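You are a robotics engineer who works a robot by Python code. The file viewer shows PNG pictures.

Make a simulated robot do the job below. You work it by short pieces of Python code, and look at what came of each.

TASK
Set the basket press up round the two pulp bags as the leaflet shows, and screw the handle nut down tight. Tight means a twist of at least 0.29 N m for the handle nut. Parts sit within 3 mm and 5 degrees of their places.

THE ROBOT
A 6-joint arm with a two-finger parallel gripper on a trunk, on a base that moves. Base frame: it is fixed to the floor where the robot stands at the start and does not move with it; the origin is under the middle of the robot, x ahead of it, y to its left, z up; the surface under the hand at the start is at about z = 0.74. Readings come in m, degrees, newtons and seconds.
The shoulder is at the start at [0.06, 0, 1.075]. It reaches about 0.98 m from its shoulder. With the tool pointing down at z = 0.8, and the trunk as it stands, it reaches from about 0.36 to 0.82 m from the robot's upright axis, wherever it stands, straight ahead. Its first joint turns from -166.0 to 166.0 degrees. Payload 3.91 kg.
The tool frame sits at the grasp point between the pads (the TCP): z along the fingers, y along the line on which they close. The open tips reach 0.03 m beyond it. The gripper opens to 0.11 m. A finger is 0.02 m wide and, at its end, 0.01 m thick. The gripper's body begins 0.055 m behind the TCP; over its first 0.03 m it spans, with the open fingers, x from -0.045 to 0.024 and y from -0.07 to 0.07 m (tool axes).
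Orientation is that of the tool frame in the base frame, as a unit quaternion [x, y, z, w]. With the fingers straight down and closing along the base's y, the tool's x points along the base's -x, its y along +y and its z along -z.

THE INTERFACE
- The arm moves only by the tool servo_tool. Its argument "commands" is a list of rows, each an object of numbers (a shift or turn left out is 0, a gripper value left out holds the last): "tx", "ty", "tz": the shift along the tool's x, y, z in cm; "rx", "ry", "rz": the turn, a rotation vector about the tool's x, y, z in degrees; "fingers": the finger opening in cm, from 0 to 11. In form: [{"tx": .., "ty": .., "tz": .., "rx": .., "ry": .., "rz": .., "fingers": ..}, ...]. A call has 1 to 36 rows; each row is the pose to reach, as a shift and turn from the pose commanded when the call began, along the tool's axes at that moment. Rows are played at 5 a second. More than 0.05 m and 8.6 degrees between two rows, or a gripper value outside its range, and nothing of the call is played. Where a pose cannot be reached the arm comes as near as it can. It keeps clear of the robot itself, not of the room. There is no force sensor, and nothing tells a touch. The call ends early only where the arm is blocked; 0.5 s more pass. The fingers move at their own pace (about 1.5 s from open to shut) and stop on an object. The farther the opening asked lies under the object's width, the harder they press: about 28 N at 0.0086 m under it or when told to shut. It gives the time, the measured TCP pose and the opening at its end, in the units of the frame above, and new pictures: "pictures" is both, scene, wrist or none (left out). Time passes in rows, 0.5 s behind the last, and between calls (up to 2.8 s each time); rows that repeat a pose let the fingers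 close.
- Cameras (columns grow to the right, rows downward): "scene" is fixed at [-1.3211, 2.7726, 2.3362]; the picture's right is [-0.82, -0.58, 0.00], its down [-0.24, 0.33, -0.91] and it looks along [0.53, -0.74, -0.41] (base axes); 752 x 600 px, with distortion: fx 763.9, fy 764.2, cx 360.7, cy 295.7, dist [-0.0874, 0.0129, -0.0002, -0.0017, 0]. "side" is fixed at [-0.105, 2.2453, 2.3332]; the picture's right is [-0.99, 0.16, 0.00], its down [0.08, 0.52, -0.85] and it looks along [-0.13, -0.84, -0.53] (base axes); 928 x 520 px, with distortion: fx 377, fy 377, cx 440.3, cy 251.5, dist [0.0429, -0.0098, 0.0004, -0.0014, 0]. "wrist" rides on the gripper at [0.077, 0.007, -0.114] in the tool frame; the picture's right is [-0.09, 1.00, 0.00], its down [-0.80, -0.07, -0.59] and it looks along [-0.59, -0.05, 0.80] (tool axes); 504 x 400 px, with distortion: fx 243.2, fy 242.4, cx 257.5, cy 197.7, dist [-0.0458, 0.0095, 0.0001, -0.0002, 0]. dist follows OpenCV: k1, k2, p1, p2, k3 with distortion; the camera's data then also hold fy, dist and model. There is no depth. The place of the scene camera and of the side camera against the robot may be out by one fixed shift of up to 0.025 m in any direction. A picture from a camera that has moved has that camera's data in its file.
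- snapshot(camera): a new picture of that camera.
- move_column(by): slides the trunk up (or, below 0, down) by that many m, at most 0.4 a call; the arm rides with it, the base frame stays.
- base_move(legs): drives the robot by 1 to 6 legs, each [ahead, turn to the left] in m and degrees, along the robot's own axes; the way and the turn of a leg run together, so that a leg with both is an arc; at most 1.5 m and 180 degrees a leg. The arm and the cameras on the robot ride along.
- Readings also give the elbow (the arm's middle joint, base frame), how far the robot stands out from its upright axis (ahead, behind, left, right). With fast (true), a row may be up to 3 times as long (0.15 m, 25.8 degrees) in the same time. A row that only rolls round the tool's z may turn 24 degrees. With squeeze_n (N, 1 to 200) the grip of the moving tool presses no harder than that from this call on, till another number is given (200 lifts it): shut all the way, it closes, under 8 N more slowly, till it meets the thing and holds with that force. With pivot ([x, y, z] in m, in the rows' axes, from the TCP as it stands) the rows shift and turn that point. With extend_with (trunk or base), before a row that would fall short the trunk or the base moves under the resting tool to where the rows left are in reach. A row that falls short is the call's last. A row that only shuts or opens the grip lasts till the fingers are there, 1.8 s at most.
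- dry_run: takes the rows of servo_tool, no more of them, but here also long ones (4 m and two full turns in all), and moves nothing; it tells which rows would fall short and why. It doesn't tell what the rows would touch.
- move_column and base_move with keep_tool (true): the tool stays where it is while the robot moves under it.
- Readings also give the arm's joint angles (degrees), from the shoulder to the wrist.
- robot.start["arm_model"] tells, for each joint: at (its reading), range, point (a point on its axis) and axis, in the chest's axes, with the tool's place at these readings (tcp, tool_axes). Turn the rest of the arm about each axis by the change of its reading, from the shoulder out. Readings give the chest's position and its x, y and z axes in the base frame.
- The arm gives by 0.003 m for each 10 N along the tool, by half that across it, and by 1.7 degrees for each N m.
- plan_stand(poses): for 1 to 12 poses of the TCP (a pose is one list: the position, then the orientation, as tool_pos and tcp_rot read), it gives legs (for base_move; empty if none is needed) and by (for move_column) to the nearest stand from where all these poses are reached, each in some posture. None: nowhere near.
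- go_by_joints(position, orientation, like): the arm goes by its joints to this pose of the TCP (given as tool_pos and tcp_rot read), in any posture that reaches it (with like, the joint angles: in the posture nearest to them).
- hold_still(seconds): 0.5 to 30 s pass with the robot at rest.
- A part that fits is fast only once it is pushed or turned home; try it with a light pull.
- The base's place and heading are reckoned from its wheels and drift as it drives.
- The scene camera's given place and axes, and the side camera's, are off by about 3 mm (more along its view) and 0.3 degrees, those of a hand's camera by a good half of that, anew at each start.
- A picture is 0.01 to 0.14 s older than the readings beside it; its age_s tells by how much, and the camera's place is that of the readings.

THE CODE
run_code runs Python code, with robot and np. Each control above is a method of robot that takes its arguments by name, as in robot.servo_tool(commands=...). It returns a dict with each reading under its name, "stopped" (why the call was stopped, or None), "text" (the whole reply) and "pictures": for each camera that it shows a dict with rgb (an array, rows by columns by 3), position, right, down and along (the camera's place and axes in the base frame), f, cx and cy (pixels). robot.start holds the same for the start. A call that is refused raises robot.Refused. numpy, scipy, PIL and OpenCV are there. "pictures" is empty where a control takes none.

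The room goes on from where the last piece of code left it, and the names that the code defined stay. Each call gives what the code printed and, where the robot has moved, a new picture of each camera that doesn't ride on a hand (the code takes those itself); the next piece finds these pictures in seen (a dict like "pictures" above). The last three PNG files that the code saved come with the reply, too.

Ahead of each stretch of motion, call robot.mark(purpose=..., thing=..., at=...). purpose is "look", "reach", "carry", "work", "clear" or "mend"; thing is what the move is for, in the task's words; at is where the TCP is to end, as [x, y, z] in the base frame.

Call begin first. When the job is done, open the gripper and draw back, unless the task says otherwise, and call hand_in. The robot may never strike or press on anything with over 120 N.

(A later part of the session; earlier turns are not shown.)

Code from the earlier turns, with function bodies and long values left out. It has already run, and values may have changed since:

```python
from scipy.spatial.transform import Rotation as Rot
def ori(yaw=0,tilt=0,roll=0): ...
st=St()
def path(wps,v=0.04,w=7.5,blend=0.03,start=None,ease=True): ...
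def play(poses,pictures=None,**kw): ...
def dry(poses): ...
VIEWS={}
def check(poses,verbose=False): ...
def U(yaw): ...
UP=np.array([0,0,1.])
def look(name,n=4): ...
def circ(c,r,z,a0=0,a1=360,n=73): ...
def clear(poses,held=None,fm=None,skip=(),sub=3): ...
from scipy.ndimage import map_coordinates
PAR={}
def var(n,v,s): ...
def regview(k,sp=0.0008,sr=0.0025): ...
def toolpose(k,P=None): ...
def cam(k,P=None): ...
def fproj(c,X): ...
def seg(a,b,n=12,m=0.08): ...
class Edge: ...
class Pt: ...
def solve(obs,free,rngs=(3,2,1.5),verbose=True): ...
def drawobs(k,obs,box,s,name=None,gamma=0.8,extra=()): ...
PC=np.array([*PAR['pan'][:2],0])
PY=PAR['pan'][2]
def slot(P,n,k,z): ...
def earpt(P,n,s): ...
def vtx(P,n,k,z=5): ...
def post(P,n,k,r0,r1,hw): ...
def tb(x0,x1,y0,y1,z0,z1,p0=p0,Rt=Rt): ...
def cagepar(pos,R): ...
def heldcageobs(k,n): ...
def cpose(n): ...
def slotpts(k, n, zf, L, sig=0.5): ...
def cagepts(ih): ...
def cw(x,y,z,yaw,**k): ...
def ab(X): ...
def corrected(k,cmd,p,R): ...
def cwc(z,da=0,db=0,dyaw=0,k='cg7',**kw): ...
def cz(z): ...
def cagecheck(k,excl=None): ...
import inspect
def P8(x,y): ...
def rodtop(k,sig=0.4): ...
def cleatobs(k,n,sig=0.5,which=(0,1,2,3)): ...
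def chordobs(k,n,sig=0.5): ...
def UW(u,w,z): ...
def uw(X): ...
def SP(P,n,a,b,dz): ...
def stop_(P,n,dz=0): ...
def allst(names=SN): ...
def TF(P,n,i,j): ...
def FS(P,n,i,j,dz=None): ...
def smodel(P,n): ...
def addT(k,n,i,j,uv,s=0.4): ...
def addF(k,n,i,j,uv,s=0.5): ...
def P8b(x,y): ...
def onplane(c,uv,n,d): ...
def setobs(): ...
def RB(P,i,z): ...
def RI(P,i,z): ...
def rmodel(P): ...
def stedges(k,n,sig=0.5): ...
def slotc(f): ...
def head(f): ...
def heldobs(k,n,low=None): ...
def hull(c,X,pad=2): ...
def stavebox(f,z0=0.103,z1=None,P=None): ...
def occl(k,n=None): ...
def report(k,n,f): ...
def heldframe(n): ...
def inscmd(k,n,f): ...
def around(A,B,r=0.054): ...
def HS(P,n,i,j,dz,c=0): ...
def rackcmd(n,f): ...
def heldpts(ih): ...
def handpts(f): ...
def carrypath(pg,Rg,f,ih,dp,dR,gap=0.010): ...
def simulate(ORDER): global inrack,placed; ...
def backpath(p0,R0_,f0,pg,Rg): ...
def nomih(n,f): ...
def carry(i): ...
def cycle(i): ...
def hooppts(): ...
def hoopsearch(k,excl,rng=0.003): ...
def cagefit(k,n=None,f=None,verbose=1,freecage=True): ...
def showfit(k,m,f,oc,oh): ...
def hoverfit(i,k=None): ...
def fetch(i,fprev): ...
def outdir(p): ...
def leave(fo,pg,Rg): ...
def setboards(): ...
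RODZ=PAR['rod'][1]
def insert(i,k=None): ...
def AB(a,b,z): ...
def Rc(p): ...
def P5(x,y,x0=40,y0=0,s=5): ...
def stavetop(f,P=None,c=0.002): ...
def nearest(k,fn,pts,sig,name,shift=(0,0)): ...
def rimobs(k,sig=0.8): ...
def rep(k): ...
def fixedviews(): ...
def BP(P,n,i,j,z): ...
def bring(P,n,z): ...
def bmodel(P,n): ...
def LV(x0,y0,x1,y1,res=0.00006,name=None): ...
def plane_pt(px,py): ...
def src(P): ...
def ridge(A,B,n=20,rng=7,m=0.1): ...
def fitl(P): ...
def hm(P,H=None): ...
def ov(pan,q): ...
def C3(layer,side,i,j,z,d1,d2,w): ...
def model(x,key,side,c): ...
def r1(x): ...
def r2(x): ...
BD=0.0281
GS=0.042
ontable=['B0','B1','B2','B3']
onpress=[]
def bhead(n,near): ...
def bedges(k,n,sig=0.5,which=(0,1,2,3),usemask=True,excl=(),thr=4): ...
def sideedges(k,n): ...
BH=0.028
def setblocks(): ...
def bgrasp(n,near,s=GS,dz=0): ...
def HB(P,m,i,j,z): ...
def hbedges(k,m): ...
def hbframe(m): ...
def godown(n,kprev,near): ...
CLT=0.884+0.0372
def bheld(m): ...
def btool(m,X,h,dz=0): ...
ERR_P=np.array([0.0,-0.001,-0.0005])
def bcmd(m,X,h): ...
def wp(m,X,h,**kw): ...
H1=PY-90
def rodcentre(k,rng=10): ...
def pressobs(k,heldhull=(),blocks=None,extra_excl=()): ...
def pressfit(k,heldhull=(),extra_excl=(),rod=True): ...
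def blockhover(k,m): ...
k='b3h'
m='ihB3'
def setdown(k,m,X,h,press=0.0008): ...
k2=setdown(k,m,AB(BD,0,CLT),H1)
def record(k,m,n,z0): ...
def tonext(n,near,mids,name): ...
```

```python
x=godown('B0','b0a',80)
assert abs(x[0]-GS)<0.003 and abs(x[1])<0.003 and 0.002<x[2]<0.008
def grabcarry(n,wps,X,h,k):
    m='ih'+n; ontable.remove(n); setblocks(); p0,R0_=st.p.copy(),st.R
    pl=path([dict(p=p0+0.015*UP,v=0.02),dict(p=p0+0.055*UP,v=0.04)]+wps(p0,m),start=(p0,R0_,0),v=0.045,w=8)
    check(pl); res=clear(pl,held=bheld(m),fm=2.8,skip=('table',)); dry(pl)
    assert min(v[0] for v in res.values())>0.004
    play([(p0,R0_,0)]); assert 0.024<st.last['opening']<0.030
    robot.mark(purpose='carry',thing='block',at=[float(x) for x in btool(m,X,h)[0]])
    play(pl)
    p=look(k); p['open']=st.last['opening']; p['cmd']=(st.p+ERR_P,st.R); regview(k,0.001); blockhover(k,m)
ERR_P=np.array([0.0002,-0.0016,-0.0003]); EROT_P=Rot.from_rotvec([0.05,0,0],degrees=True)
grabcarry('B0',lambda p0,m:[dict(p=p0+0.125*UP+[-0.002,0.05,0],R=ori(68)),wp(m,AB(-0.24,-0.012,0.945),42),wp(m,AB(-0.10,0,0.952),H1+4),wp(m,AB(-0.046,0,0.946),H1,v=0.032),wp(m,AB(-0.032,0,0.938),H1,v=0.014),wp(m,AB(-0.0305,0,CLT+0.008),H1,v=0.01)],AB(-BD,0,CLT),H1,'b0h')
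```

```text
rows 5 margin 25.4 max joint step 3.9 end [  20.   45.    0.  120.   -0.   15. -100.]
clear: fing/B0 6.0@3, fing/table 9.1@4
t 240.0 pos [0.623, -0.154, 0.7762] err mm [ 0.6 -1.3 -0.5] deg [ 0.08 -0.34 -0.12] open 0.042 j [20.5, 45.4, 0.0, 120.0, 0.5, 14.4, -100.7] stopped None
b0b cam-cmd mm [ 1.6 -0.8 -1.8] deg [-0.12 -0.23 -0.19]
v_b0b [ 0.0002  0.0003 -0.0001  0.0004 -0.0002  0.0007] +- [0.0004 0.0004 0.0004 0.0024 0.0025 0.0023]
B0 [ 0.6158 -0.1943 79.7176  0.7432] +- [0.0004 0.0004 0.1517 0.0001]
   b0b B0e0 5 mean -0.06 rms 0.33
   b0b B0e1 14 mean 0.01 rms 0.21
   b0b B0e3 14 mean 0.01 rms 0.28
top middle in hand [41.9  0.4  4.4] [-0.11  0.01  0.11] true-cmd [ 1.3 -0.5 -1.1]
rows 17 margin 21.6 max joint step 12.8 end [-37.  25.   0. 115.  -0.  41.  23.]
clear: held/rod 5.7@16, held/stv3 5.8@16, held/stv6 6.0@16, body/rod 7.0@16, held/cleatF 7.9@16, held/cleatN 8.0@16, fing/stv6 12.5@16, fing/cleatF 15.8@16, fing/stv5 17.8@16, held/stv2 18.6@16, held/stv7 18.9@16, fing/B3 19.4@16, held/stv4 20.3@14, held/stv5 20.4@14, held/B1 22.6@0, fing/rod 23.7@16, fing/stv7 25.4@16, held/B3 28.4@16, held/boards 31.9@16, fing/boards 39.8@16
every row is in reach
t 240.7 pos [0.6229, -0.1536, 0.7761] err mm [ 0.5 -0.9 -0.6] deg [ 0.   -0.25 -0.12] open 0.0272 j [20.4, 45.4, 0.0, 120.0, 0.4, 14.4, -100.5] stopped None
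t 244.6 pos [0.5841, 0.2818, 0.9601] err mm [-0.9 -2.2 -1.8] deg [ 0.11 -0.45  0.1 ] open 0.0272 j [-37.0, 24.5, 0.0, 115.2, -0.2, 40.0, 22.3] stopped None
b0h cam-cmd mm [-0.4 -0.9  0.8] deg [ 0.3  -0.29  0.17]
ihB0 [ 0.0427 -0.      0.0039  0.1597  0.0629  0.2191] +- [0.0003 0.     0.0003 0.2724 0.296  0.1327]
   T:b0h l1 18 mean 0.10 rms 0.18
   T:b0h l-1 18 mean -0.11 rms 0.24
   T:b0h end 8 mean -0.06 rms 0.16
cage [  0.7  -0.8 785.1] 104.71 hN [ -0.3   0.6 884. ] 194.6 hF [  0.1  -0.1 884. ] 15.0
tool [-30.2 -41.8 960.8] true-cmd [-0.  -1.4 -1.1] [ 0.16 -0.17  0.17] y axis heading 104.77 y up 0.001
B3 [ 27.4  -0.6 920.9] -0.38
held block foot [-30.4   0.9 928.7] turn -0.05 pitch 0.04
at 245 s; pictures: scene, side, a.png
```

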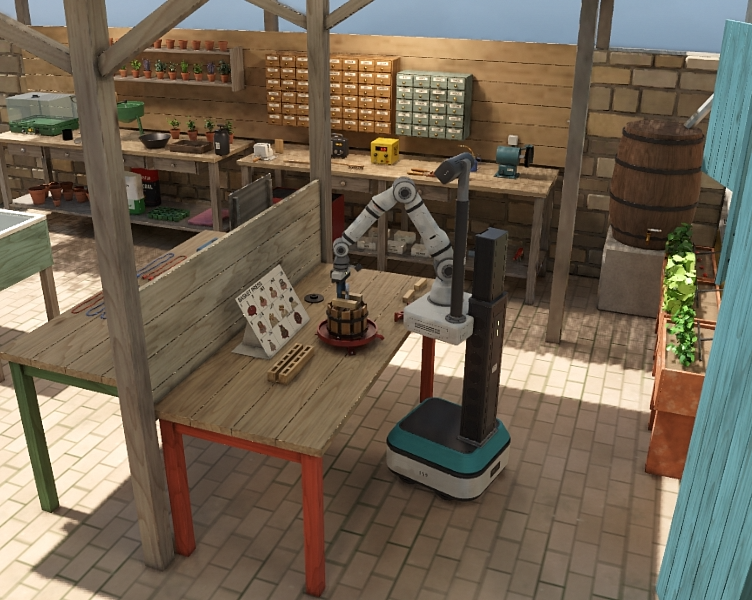

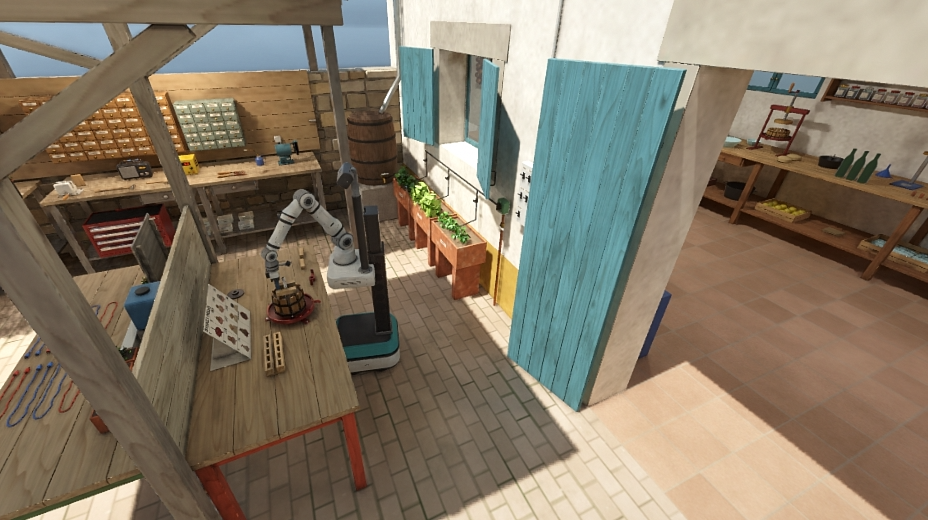

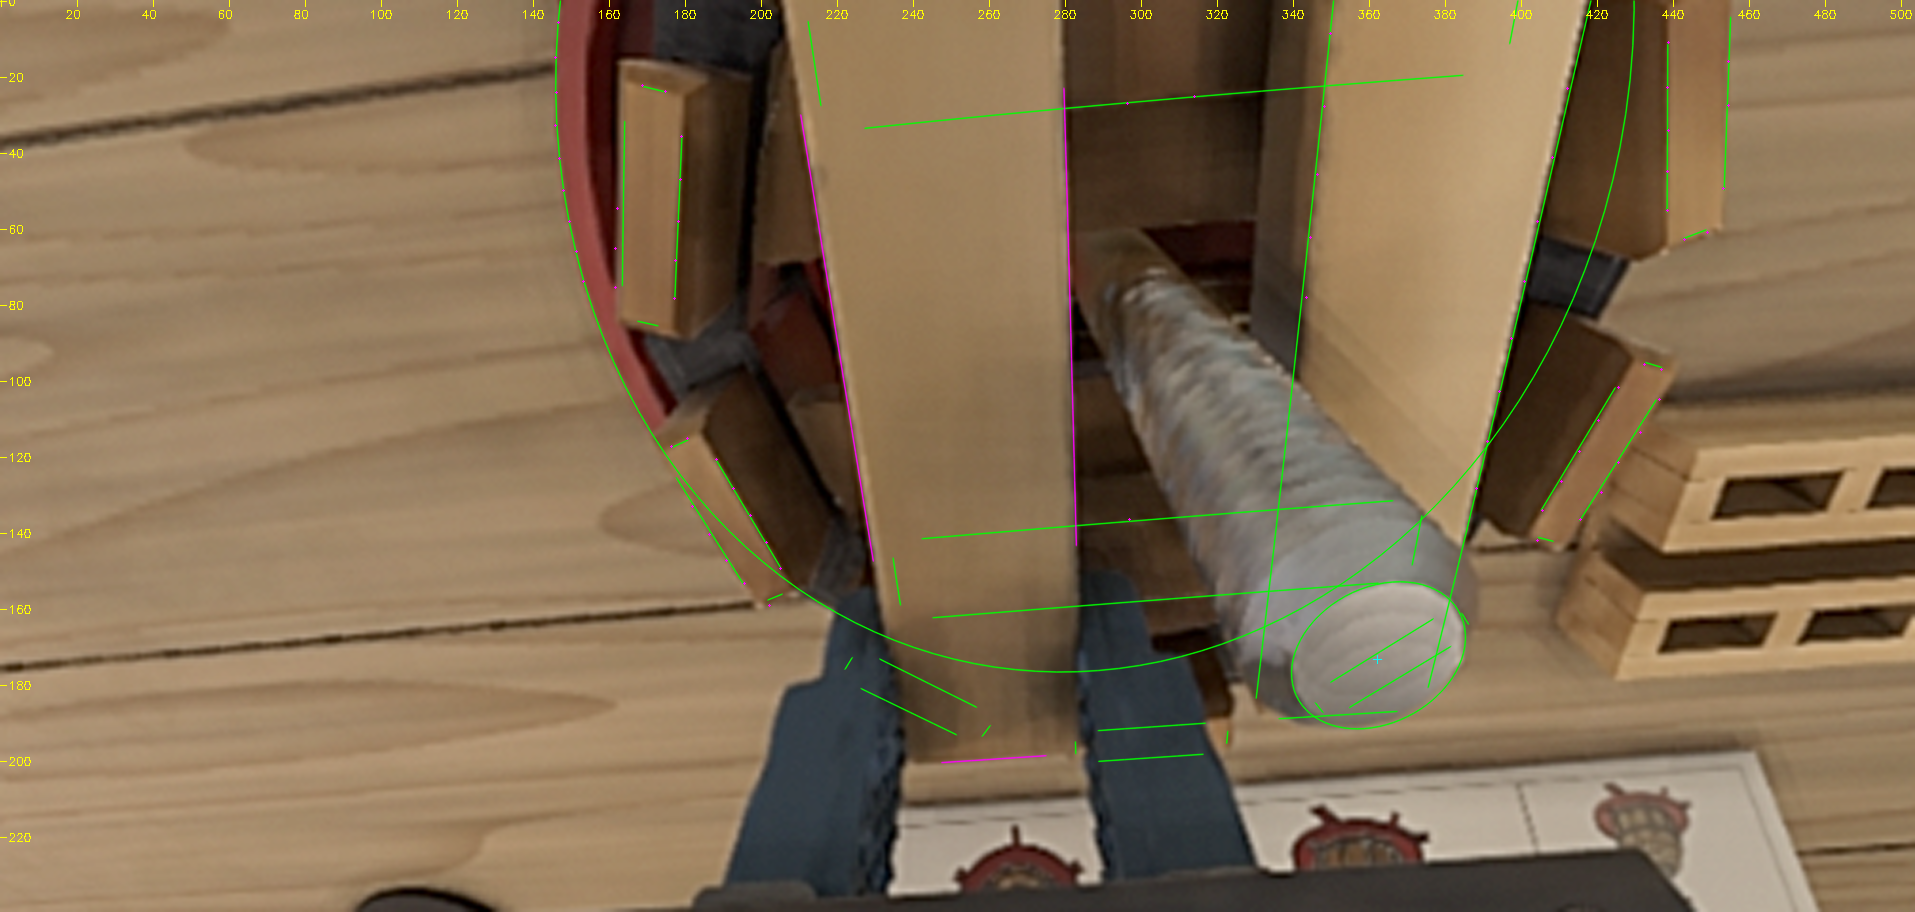

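```python
k2=setdown('b0h','ihB0',AB(-BD,0.0005,CLT),H1)
```

```text
t 245.7 pos [0.5856, 0.2836, 0.9533] err mm [ 0.8 -2.7 -0.3] deg [ 0.11 -0.49  0.06] open 0.0272 j [-37.1, 25.4, 0.0, 115.3, -0.2, 38.9, 22.5] stopped None
b0d cam-cmd mm [-1.  -1.4 -0.8] deg [ 0.2  -0.2   0.08]
ihB0 [0.0427 0.     0.0038 0.1118 0.1018 0.2053] +- [0.0002 0.     0.0002 0.3273 0.2956 0.1281]
   T:b0d l1 18 mean 0.06 rms 0.19
   T:b0d l-1 18 mean -0.07 rms 0.25
   T:b0d end 8 mean 0.01 rms 0.16
cage [  0.7  -0.9 785.1] 104.62 hN [ -0.3   0.5 884. ] 194.6 hF [  0.1  -0.1 884. ] 15.0
tool [-28.7 -42.2 952.6] true-cmd [ 0.2 -2.1 -0.9] [ 0.16 -0.16  0.1 ] y axis heading 104.74 y up 0.0013
B3 [ 27.6  -0.6 920.7] -0.52
held block foot [-28.8   0.5 920.8] turn -0.06 pitch 0.04
at 246 s; pictures: scene, side, a.png
```

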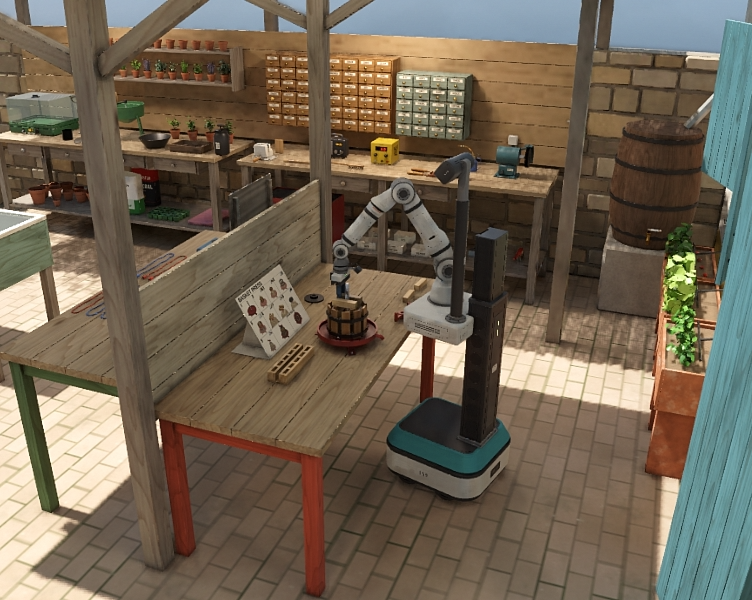

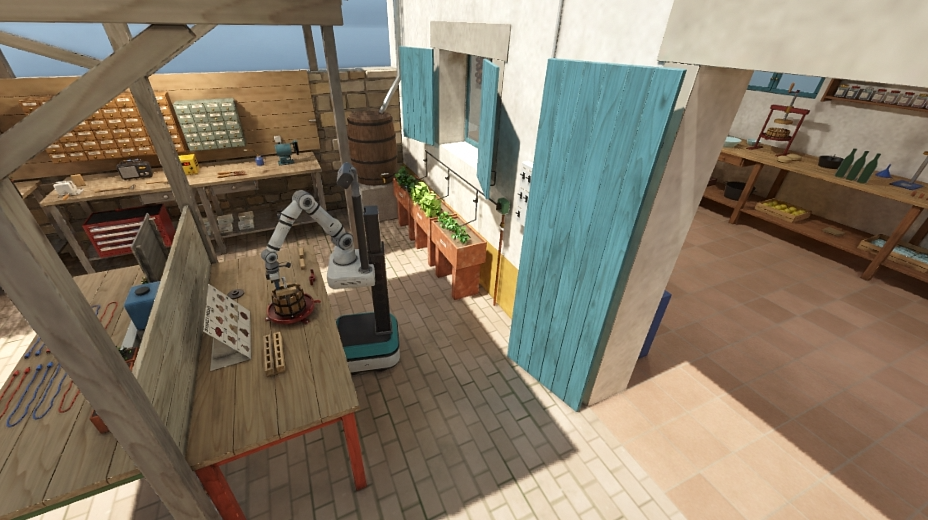

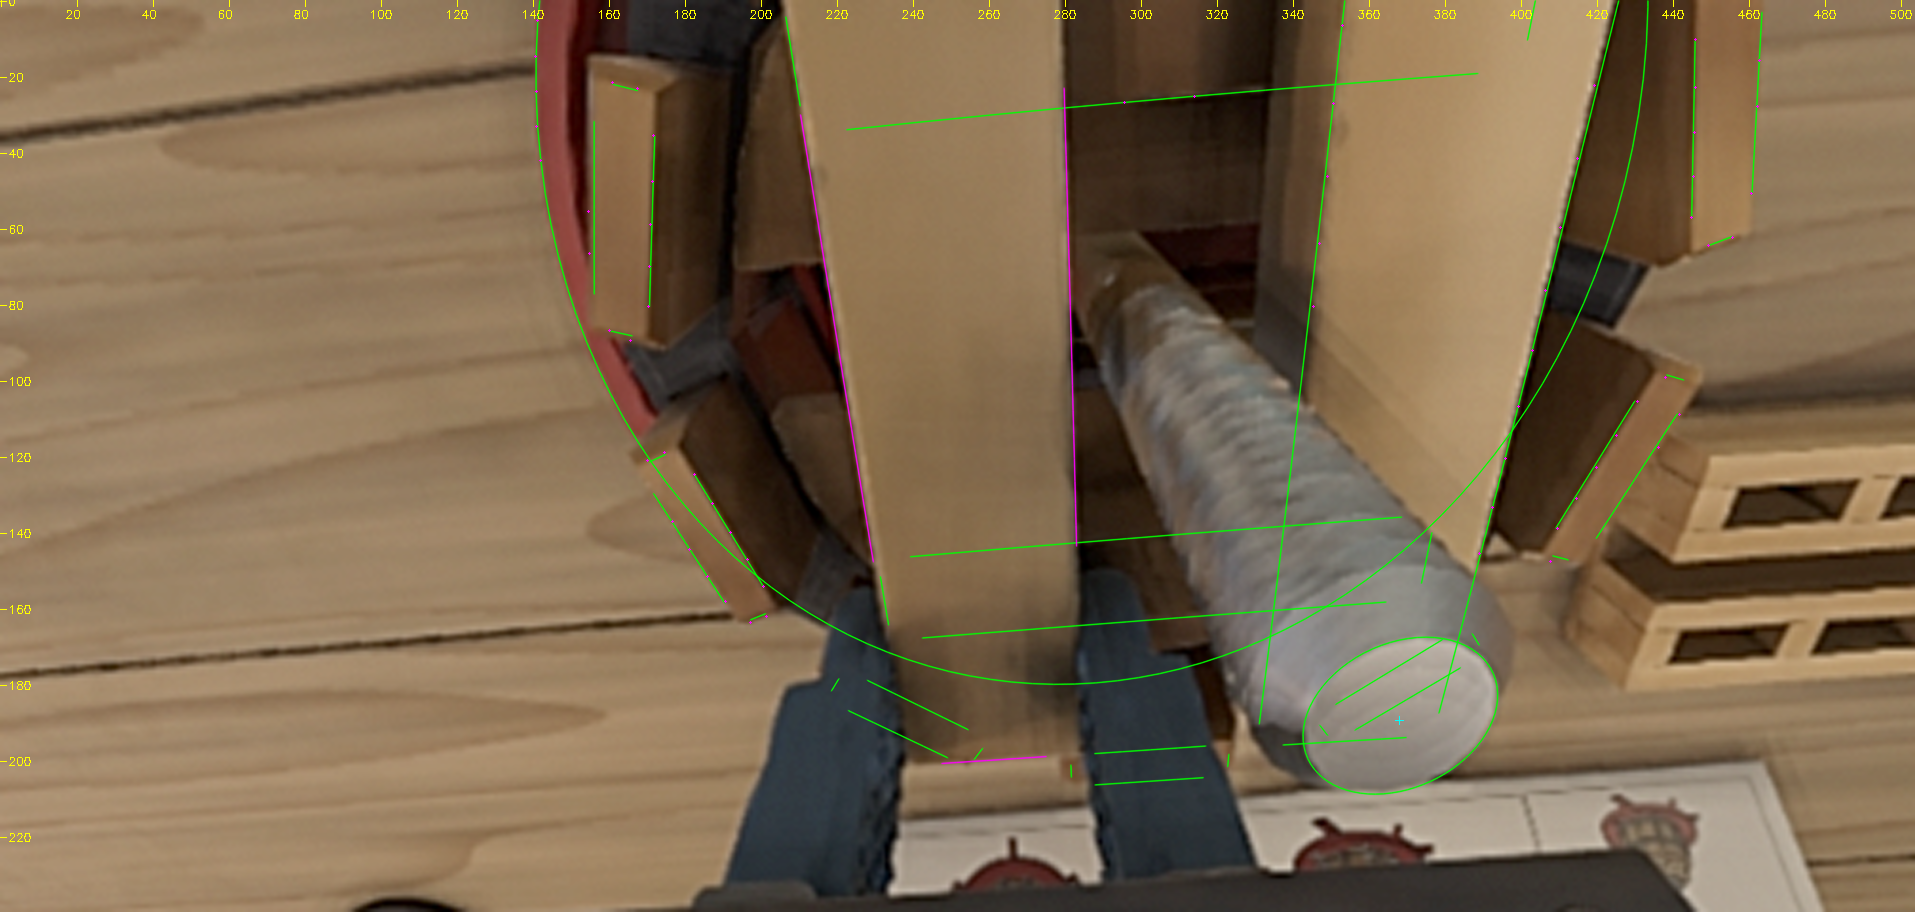

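```python
record(k2,'ihB0','B0',CLT)
tonext('B1',-76,lambda p,pv:[dict(p=p-0.03*U(PY)+0.006*UP),dict(p=AB(-0.17,-0.045,1.0),R=ori(-8)),dict(p=(AB(-0.17,-0.045,1.0)+pv)/2+0.015*UP,R=ori(-45))],'b1a')
x=godown('B1','b1a',-76)
```

```text
rows 17 margin 16.4 max joint step 6.1 end [ 37.  31.   0. 123.   0.  26.  40.]
clear: fing/B0 4.9@0, fing/stv6 6.6@0, body/rod 7.5@0, fing/B3 9.9@0, fing/cleatF 10.0@0, fing/stv5 10.3@0, fing/stv7 22.7@0, fing/rod 24.0@0, fing/stv8 31.7@0, fing/boards 34.0@0
every row is in reach
t 247.4 pos [0.5983, 0.2658, 1.002] err mm [-0.8 -3.5 -2.7] deg [ 0.2  -0.24  0.06] open 0.0422 j [-34.3, 20.5, 0.0, 113.1, 0.0, 46.0, 19.5] stopped None
t 250.8 pos [0.5565, -0.2627, 0.8751] err mm [-1.3 -0.6 -0.9] deg [ 0.02 -0.16  0.11] open 0.0422 j [37.1, 31.3, 0.0, 122.9, 0.2, 25.7, 39.2] stopped None
b1a cam-cmd mm [-2.2  1.4 -0.1] deg [ 0.11 -0.13  0.03]
B1 [  0.5517  -0.2385 103.5267   0.743 ] +- [0.0001 0.0001 0.141  0.0001]
   b1a B1e0 6 mean 0.00 rms 0.09
   b1a B1e1 16 mean 0.01 rms 0.15
   b1a B1e2 6 mean 0.01 rms 0.09
   b1a B1e3 16 mean 0.00 rms 0.17
rows 5 margin 24.7 max joint step 4.6 end [ 38.  46.   0. 118.  -0.  16.  38.]
clear: fing/B1 6.0@4, fing/table 8.8@4
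t 252.1 pos [0.5635, -0.2795, 0.7737] err mm [ 0.8  0.1 -2.6] deg [ 0.06 -0.26  0.01] open 0.0422 j [38.3, 46.0, 0.0, 118.2, 0.1, 15.7, 38.1] stopped None
b1b cam-cmd mm [-0.   2.6 -0.3] deg [ 0.21 -0.19 -0.03]
v_b1b [ 0.0008 -0.0002 -0.0001 -0.0003 -0.0001  0.0002] +- [0.0004 0.0004 0.0004 0.0024 0.0025 0.0023]
B1 [  0.5515  -0.2384 103.3992   0.743 ] +- [0.0004 0.0004 0.1629 0.0001]
   b1b B1e1 14 mean -0.03 rms 0.42
   b1b B1e2 6 mean -0.03 rms 0.16
   b1b B1e3 9 mean 0.04 rms 0.13
top middle in hand [42.  -2.1  4.1] [ 0.06 -0.01  0.08] true-cmd [ 0.7  0.7 -1.2]
at 252 s; pictures: scene, side, b.png, a.png
```

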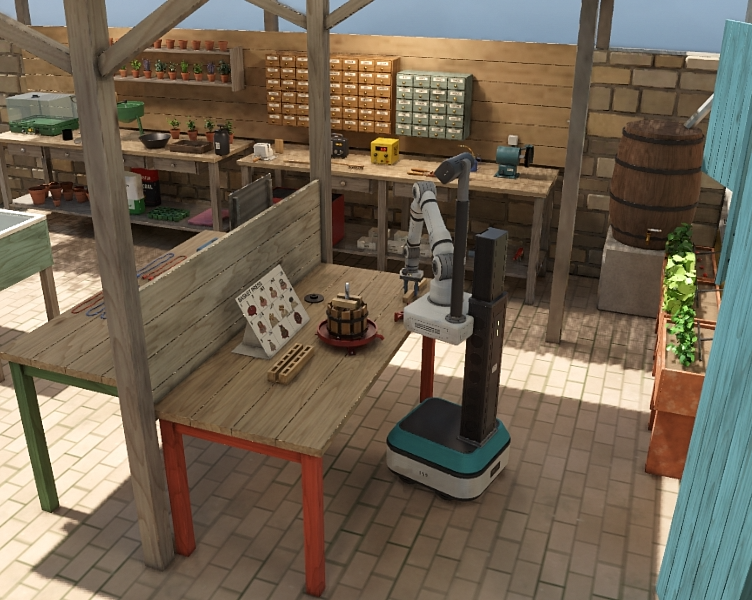

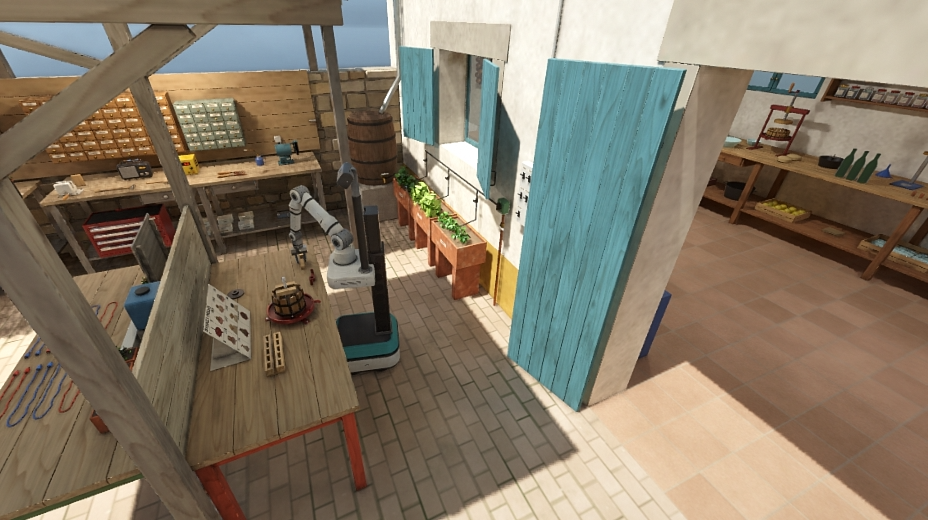

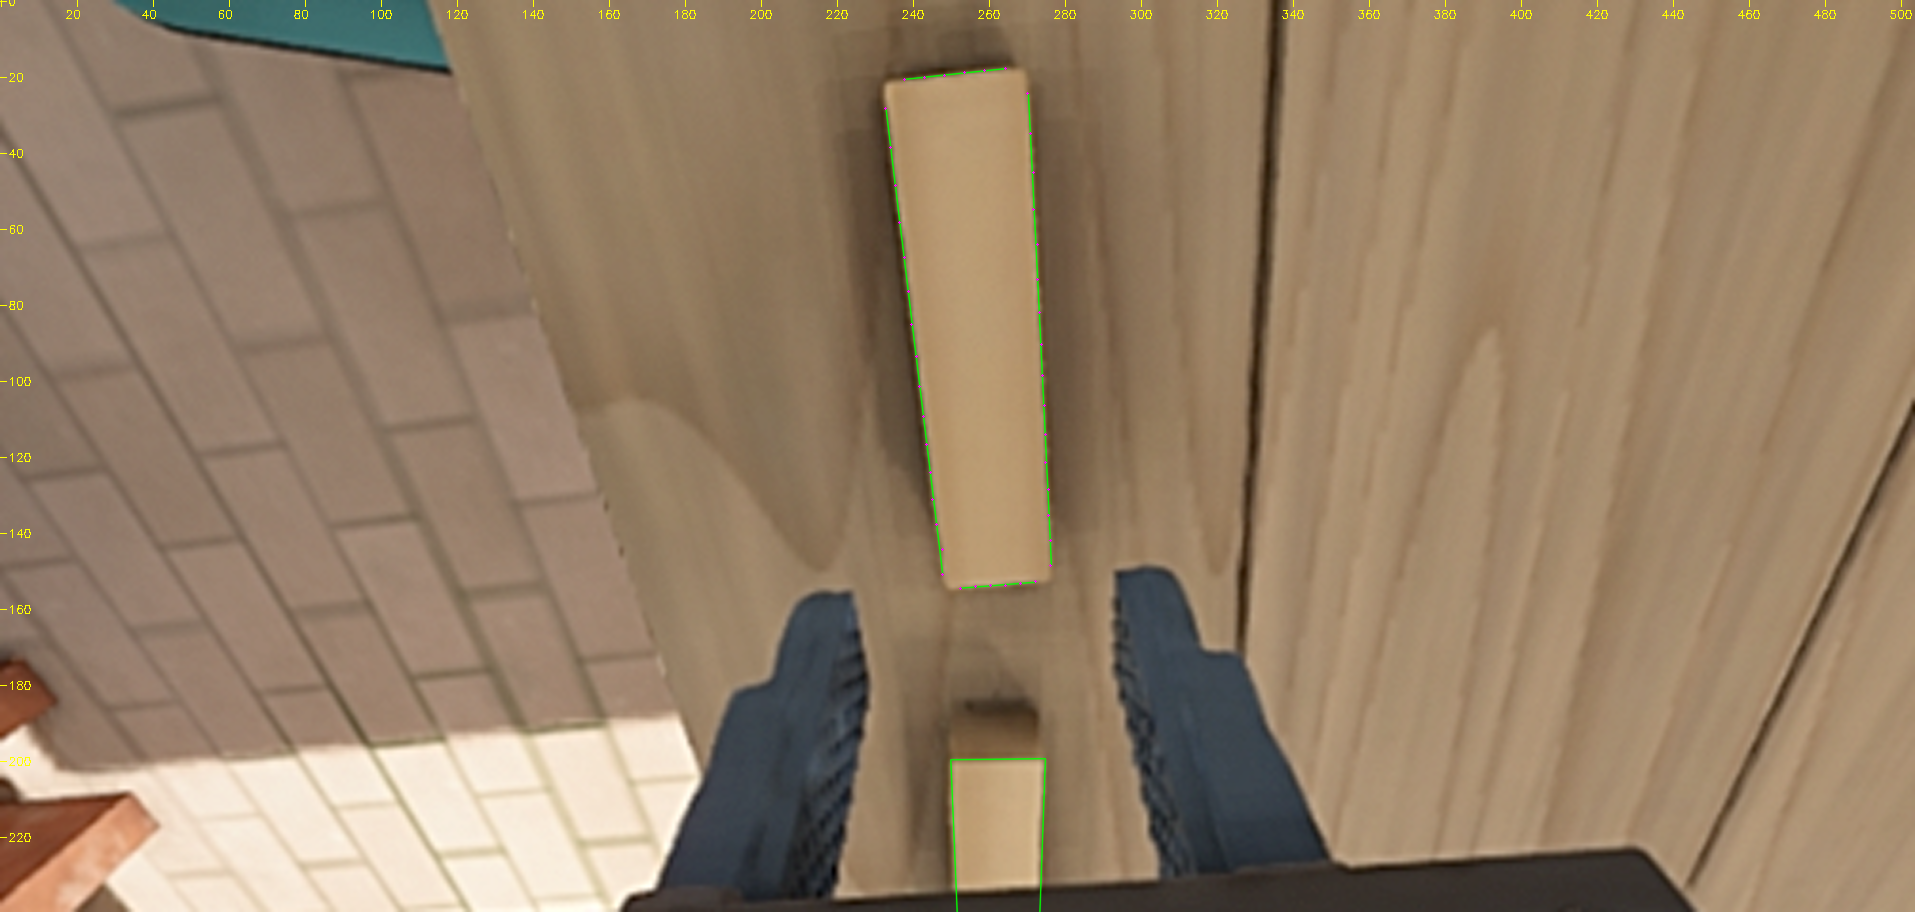

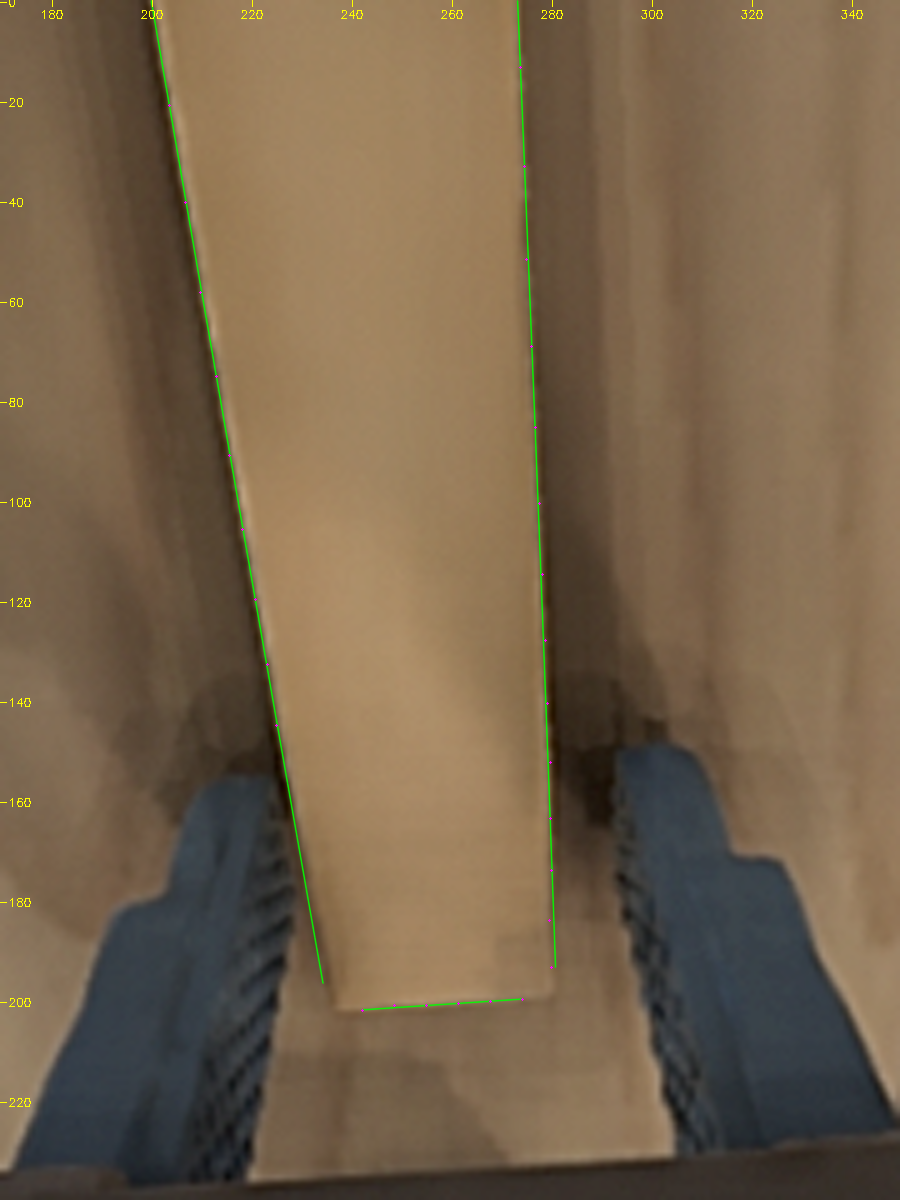

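```python
L1T=CLT+BH; H2=PY-180
grabcarry('B1',lambda p0,m:[dict(p=p0+0.13*UP+[0.02,0.06,0]),wp(m,AB(-0.27,-0.075,0.965),H2),wp(m,AB(-0.13,-0.048,0.978),H2),wp(m,AB(-0.02,-0.039,0.975),H2,v=0.034),wp(m,AB(-0.002,-0.033,0.966),H2,v=0.016),wp(m,AB(0,-0.0305,L1T+0.008),H2,v=0.01)],AB(0,-BD,L1T),H2,'b1h')
```

```text
rows 20 margin 23.6 max joint step 5.6 end [-36.  20.   0. 116.  -0.  43. 112.]
clear: held/rod 7.6@19, held/B0 8.3@19, held/B3 8.7@19, fing/B0 15.9@19, fing/rod 22.1@19, body/rod 25.5@19, held/stv8 32.7@19, held/stv6 33.1@19, held/stv9 33.2@19, held/stv5 34.4@19, held/cleatF 35.9@19
every row is in reach
t 252.8 pos [0.5637, -0.2795, 0.7741] err mm [ 1.   0.1 -2.2] deg [-0.03 -0.19  0.01] open 0.0269 j [38.3, 46.0, 0.0, 118.2, 0.0, 15.7, 38.3] stopped None
t 257.2 pos [0.5764, 0.2688, 0.9883] err mm [-0.4 -1.1 -1.3] deg [-0.1  -0.18 -0.06] open 0.0271 j [-36.1, 20.2, 0.0, 116.6, -0.2, 43.2, 111.9] stopped None
b1h cam-cmd mm [-0.6  0.3  0.2] deg [ 0.06 -0.02 -0.25]
ihB1 [ 0.0426 -0.0001  0.0039  0.1674  0.0337  0.0887] +- [0.0003 0.     0.0003 0.2725 0.296  0.1376]
   T:b1h l1 17 mean 0.02 rms 0.30
   T:b1h l-1 18 mean -0.05 rms 0.17
   T:b1h end 8 mean -0.05 rms 0.24
cage [  0.6  -0.6 785.1] 104.64 hN [ -0.1   1.1 884. ] 194.5 hF [  0.1  -0.1 884. ] 15.0
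tool [-41.3 -31.  989.1] true-cmd [ 0.5 -0.7 -0.5] [-0.01 -0.03 -0.14] y axis heading 14.46 y up 0.0002
B3 [ 27.8  -1.1 920.5] 0.01
B0 [-29.   -0.5 920.9] 0.21
held block foot [  1.4 -31.  957.2] turn -0.23 pitch -0.12
at 257 s; pictures: scene, side, a.png
```

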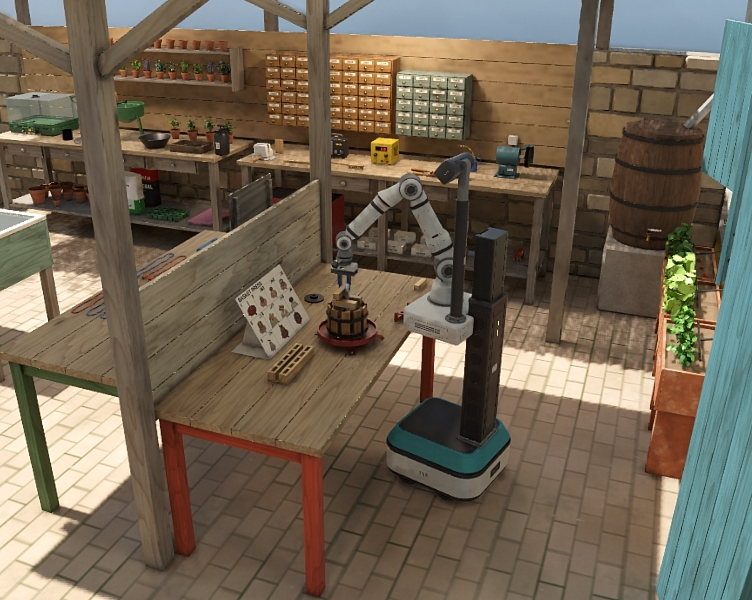

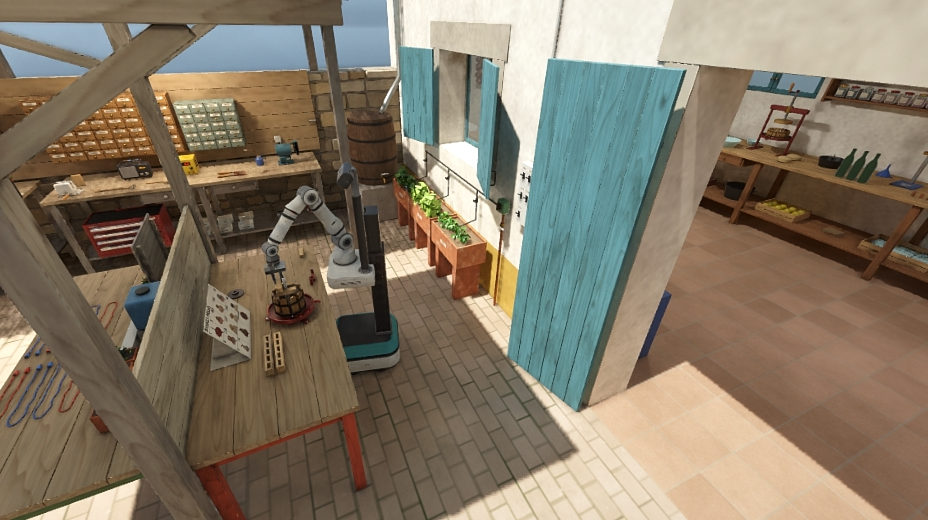

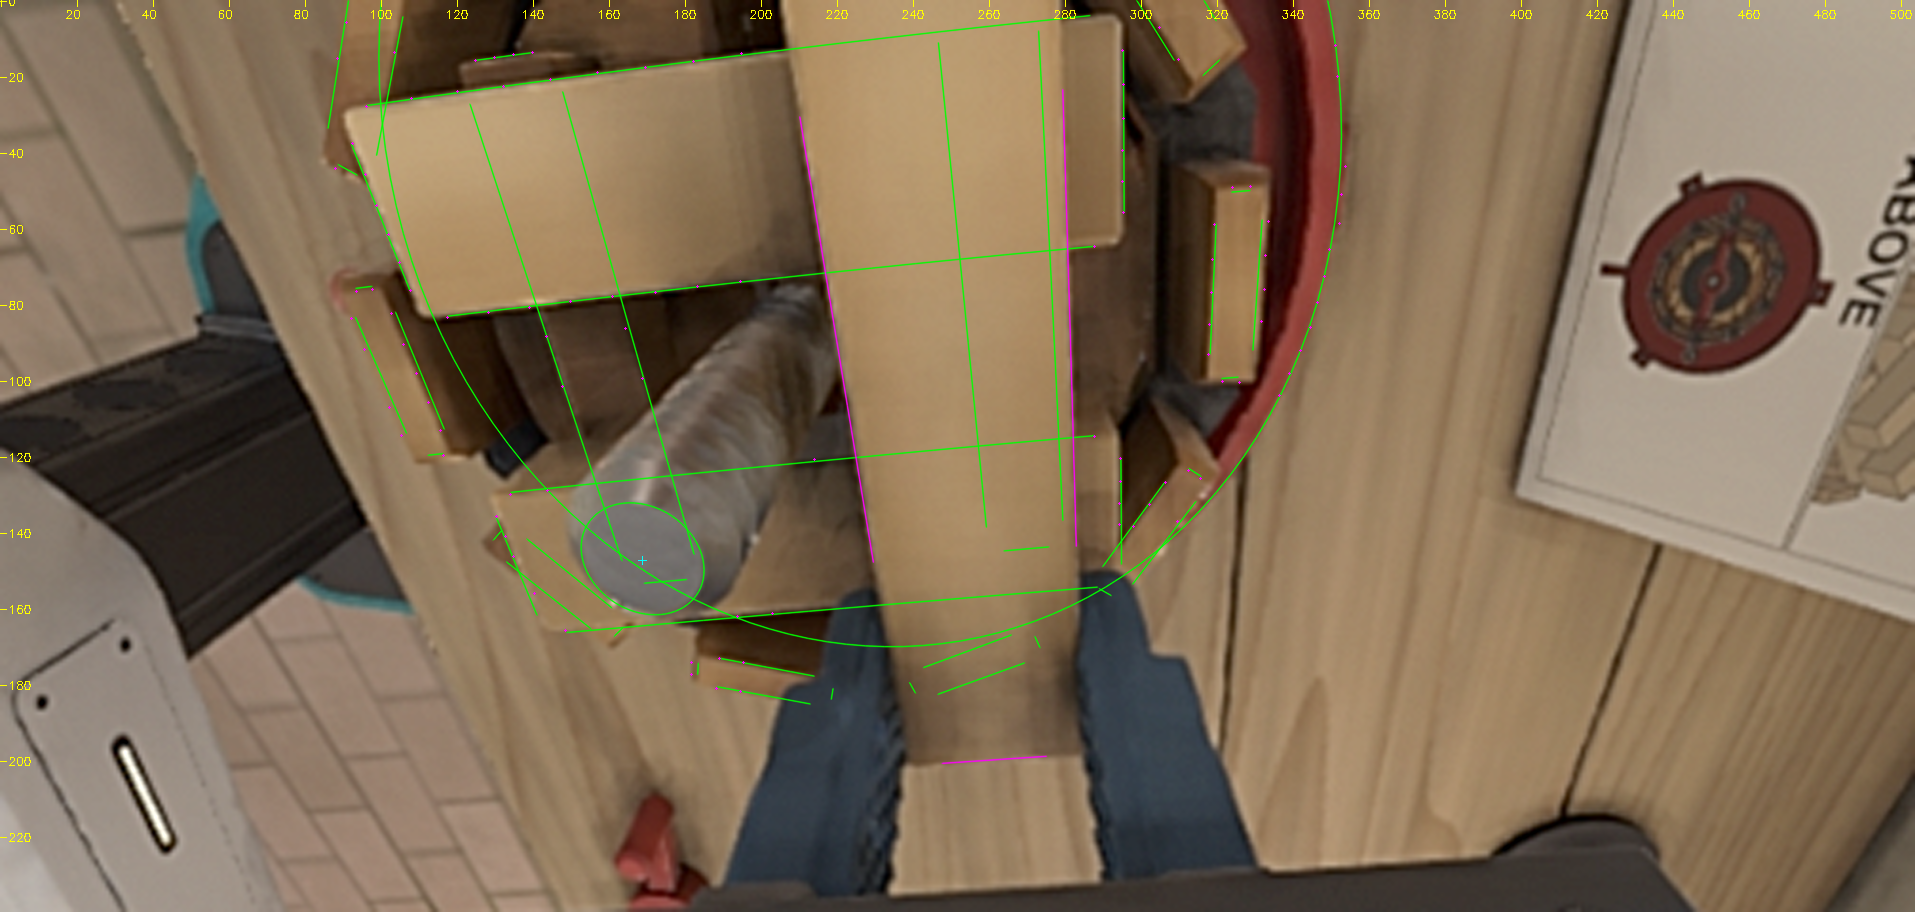

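```python
import inspect
k2=setdown('b1h','ihB1',AB(0.0003,-BD,L1T),H2)
```

```text
t 258.3 pos [0.5748, 0.2656, 0.979] err mm [ 0.4 -2.6 -1.9] deg [-0.02  0.03  0.13] open 0.0271 j [-36.2, 20.8, 0.0, 117.4, -0.2, 41.8, 111.4] stopped None
b1d cam-cmd mm [ 0.1  0.1 -1.4] deg [ 0.03 -0.11  0.17]
ihB1 [ 0.0427 -0.      0.0037  0.3549  0.0702  0.0704] +- [0.0002 0.     0.0002 0.3264 0.2958 0.1274]
   T:b1d l1 18 mean 0.09 rms 0.16
   T:b1d l-1 18 mean -0.09 rms 0.20
   T:b1d end 8 mean -0.03 rms 0.26
cage [  0.6  -0.4 785.2] 104.65 hN [ -0.2   1.2 884. ] 194.5 hF [  0.1  -0.1 884. ] 15.0
tool [-42.3 -28.5 980.8] true-cmd [ 0.7 -0.7 -0.2] [0.04 0.02 0.08] y axis heading 14.91 y up -0.0001
B3 [ 27.8  -1.  920.2] -0.04
B0 [-28.9  -0.3 920.7] 0.22
held block foot [  0.5 -28.2 948.9] turn 0.23 pitch -0.25
at 258 s; pictures: scene, side, a.png
```

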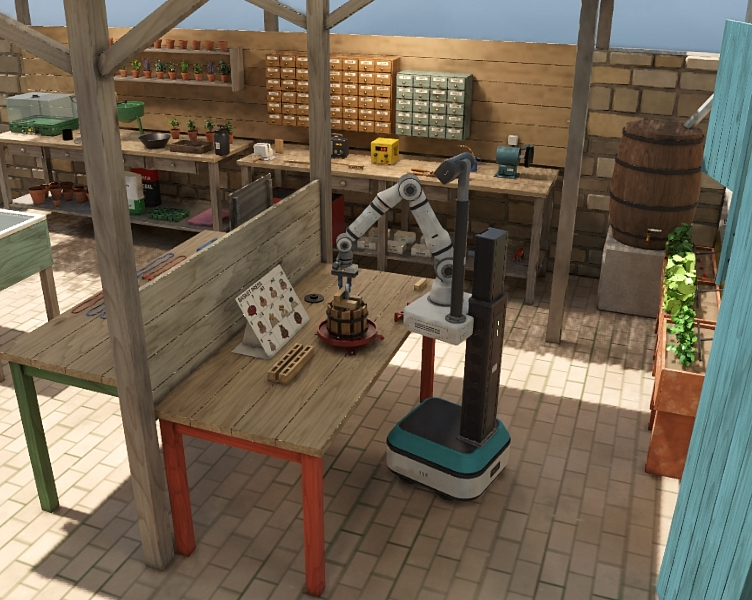

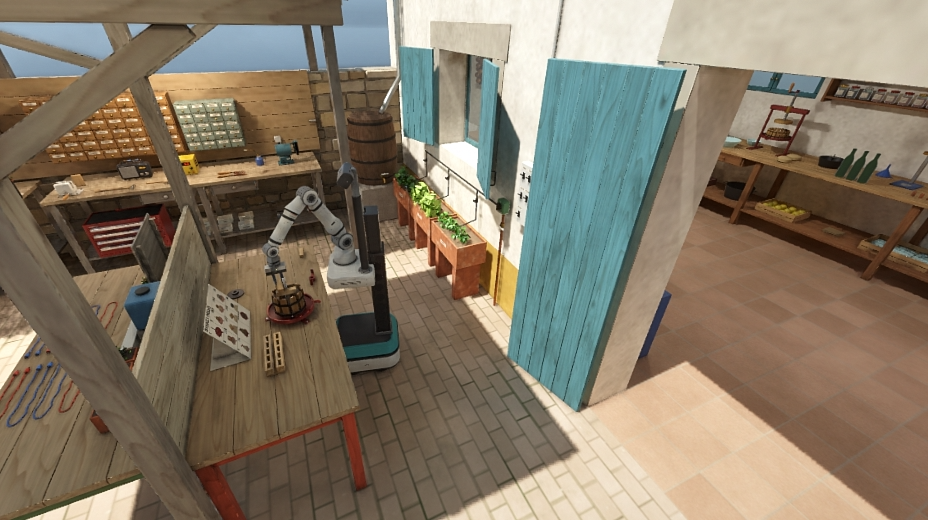

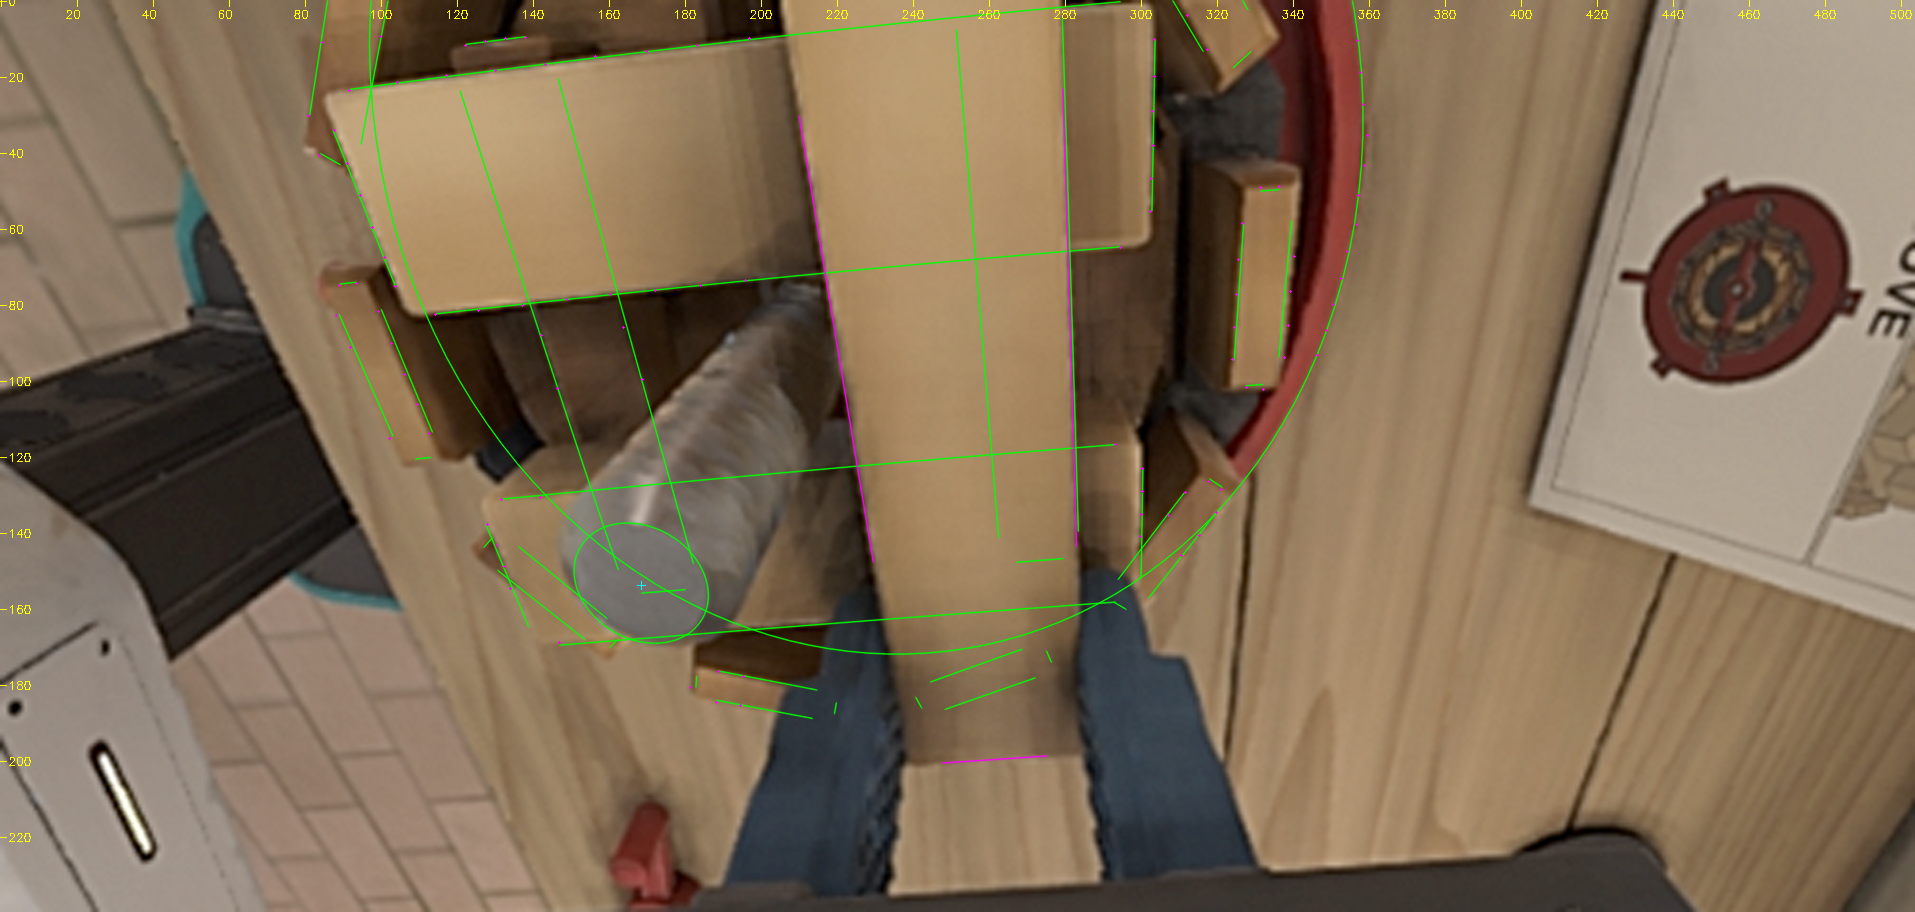

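```python
record(k2,'ihB1','B1',L1T)
tonext('B2',-80,lambda p,pv:[dict(p=np.array([0.605,0.14,1.035])),dict(p=np.array([0.615,-0.12,0.97]))],'b2a')
```

```text
rows 20 margin 21.4 max joint step 5.8 end [49. 43.  0. 97.  0. 40. 32.]
clear: fing/B1 5.5@0, fing/B0 10.2@0, body/rod 20.0@0, fing/rod 23.5@0, fing/stv6 34.0@0, fing/cleatF 37.4@0, fing/stv5 37.5@0
every row is in reach
t 259.8 pos [0.5804, 0.2402, 1.025] err mm [-0.1  0.9 -0. ] deg [0.14 0.05 0.13] open 0.0422 j [-32.6, 15.2, 0.0, 117.1, -0.1, 47.6, 107.8] stopped None
t 263.6 pos [0.5873, -0.4288, 0.8757] err mm [ 0.7 -1.4 -0.3] deg [-0.09  0.07  0.02] open 0.0422 j [48.6, 43.5, 0.0, 96.2, -0.1, 40.1, 32.1] stopped None
b2a cam-cmd mm [-0.1  1.1  0.1] deg [ 0.1  -0.06 -0.03]
B2 [ 0.5814 -0.401  99.1866  0.743 ] +- [0.0001 0.0001 0.1404 0.0001]
   b2a B2e0 6 mean -0.05 rms 0.12
   b2a B2e1 16 mean -0.00 rms 0.15
   b2a B2e2 6 mean -0.10 rms 0.16
   b2a B2e3 16 mean -0.01 rms 0.17
at 264 s; pictures: scene, side, b.png
```

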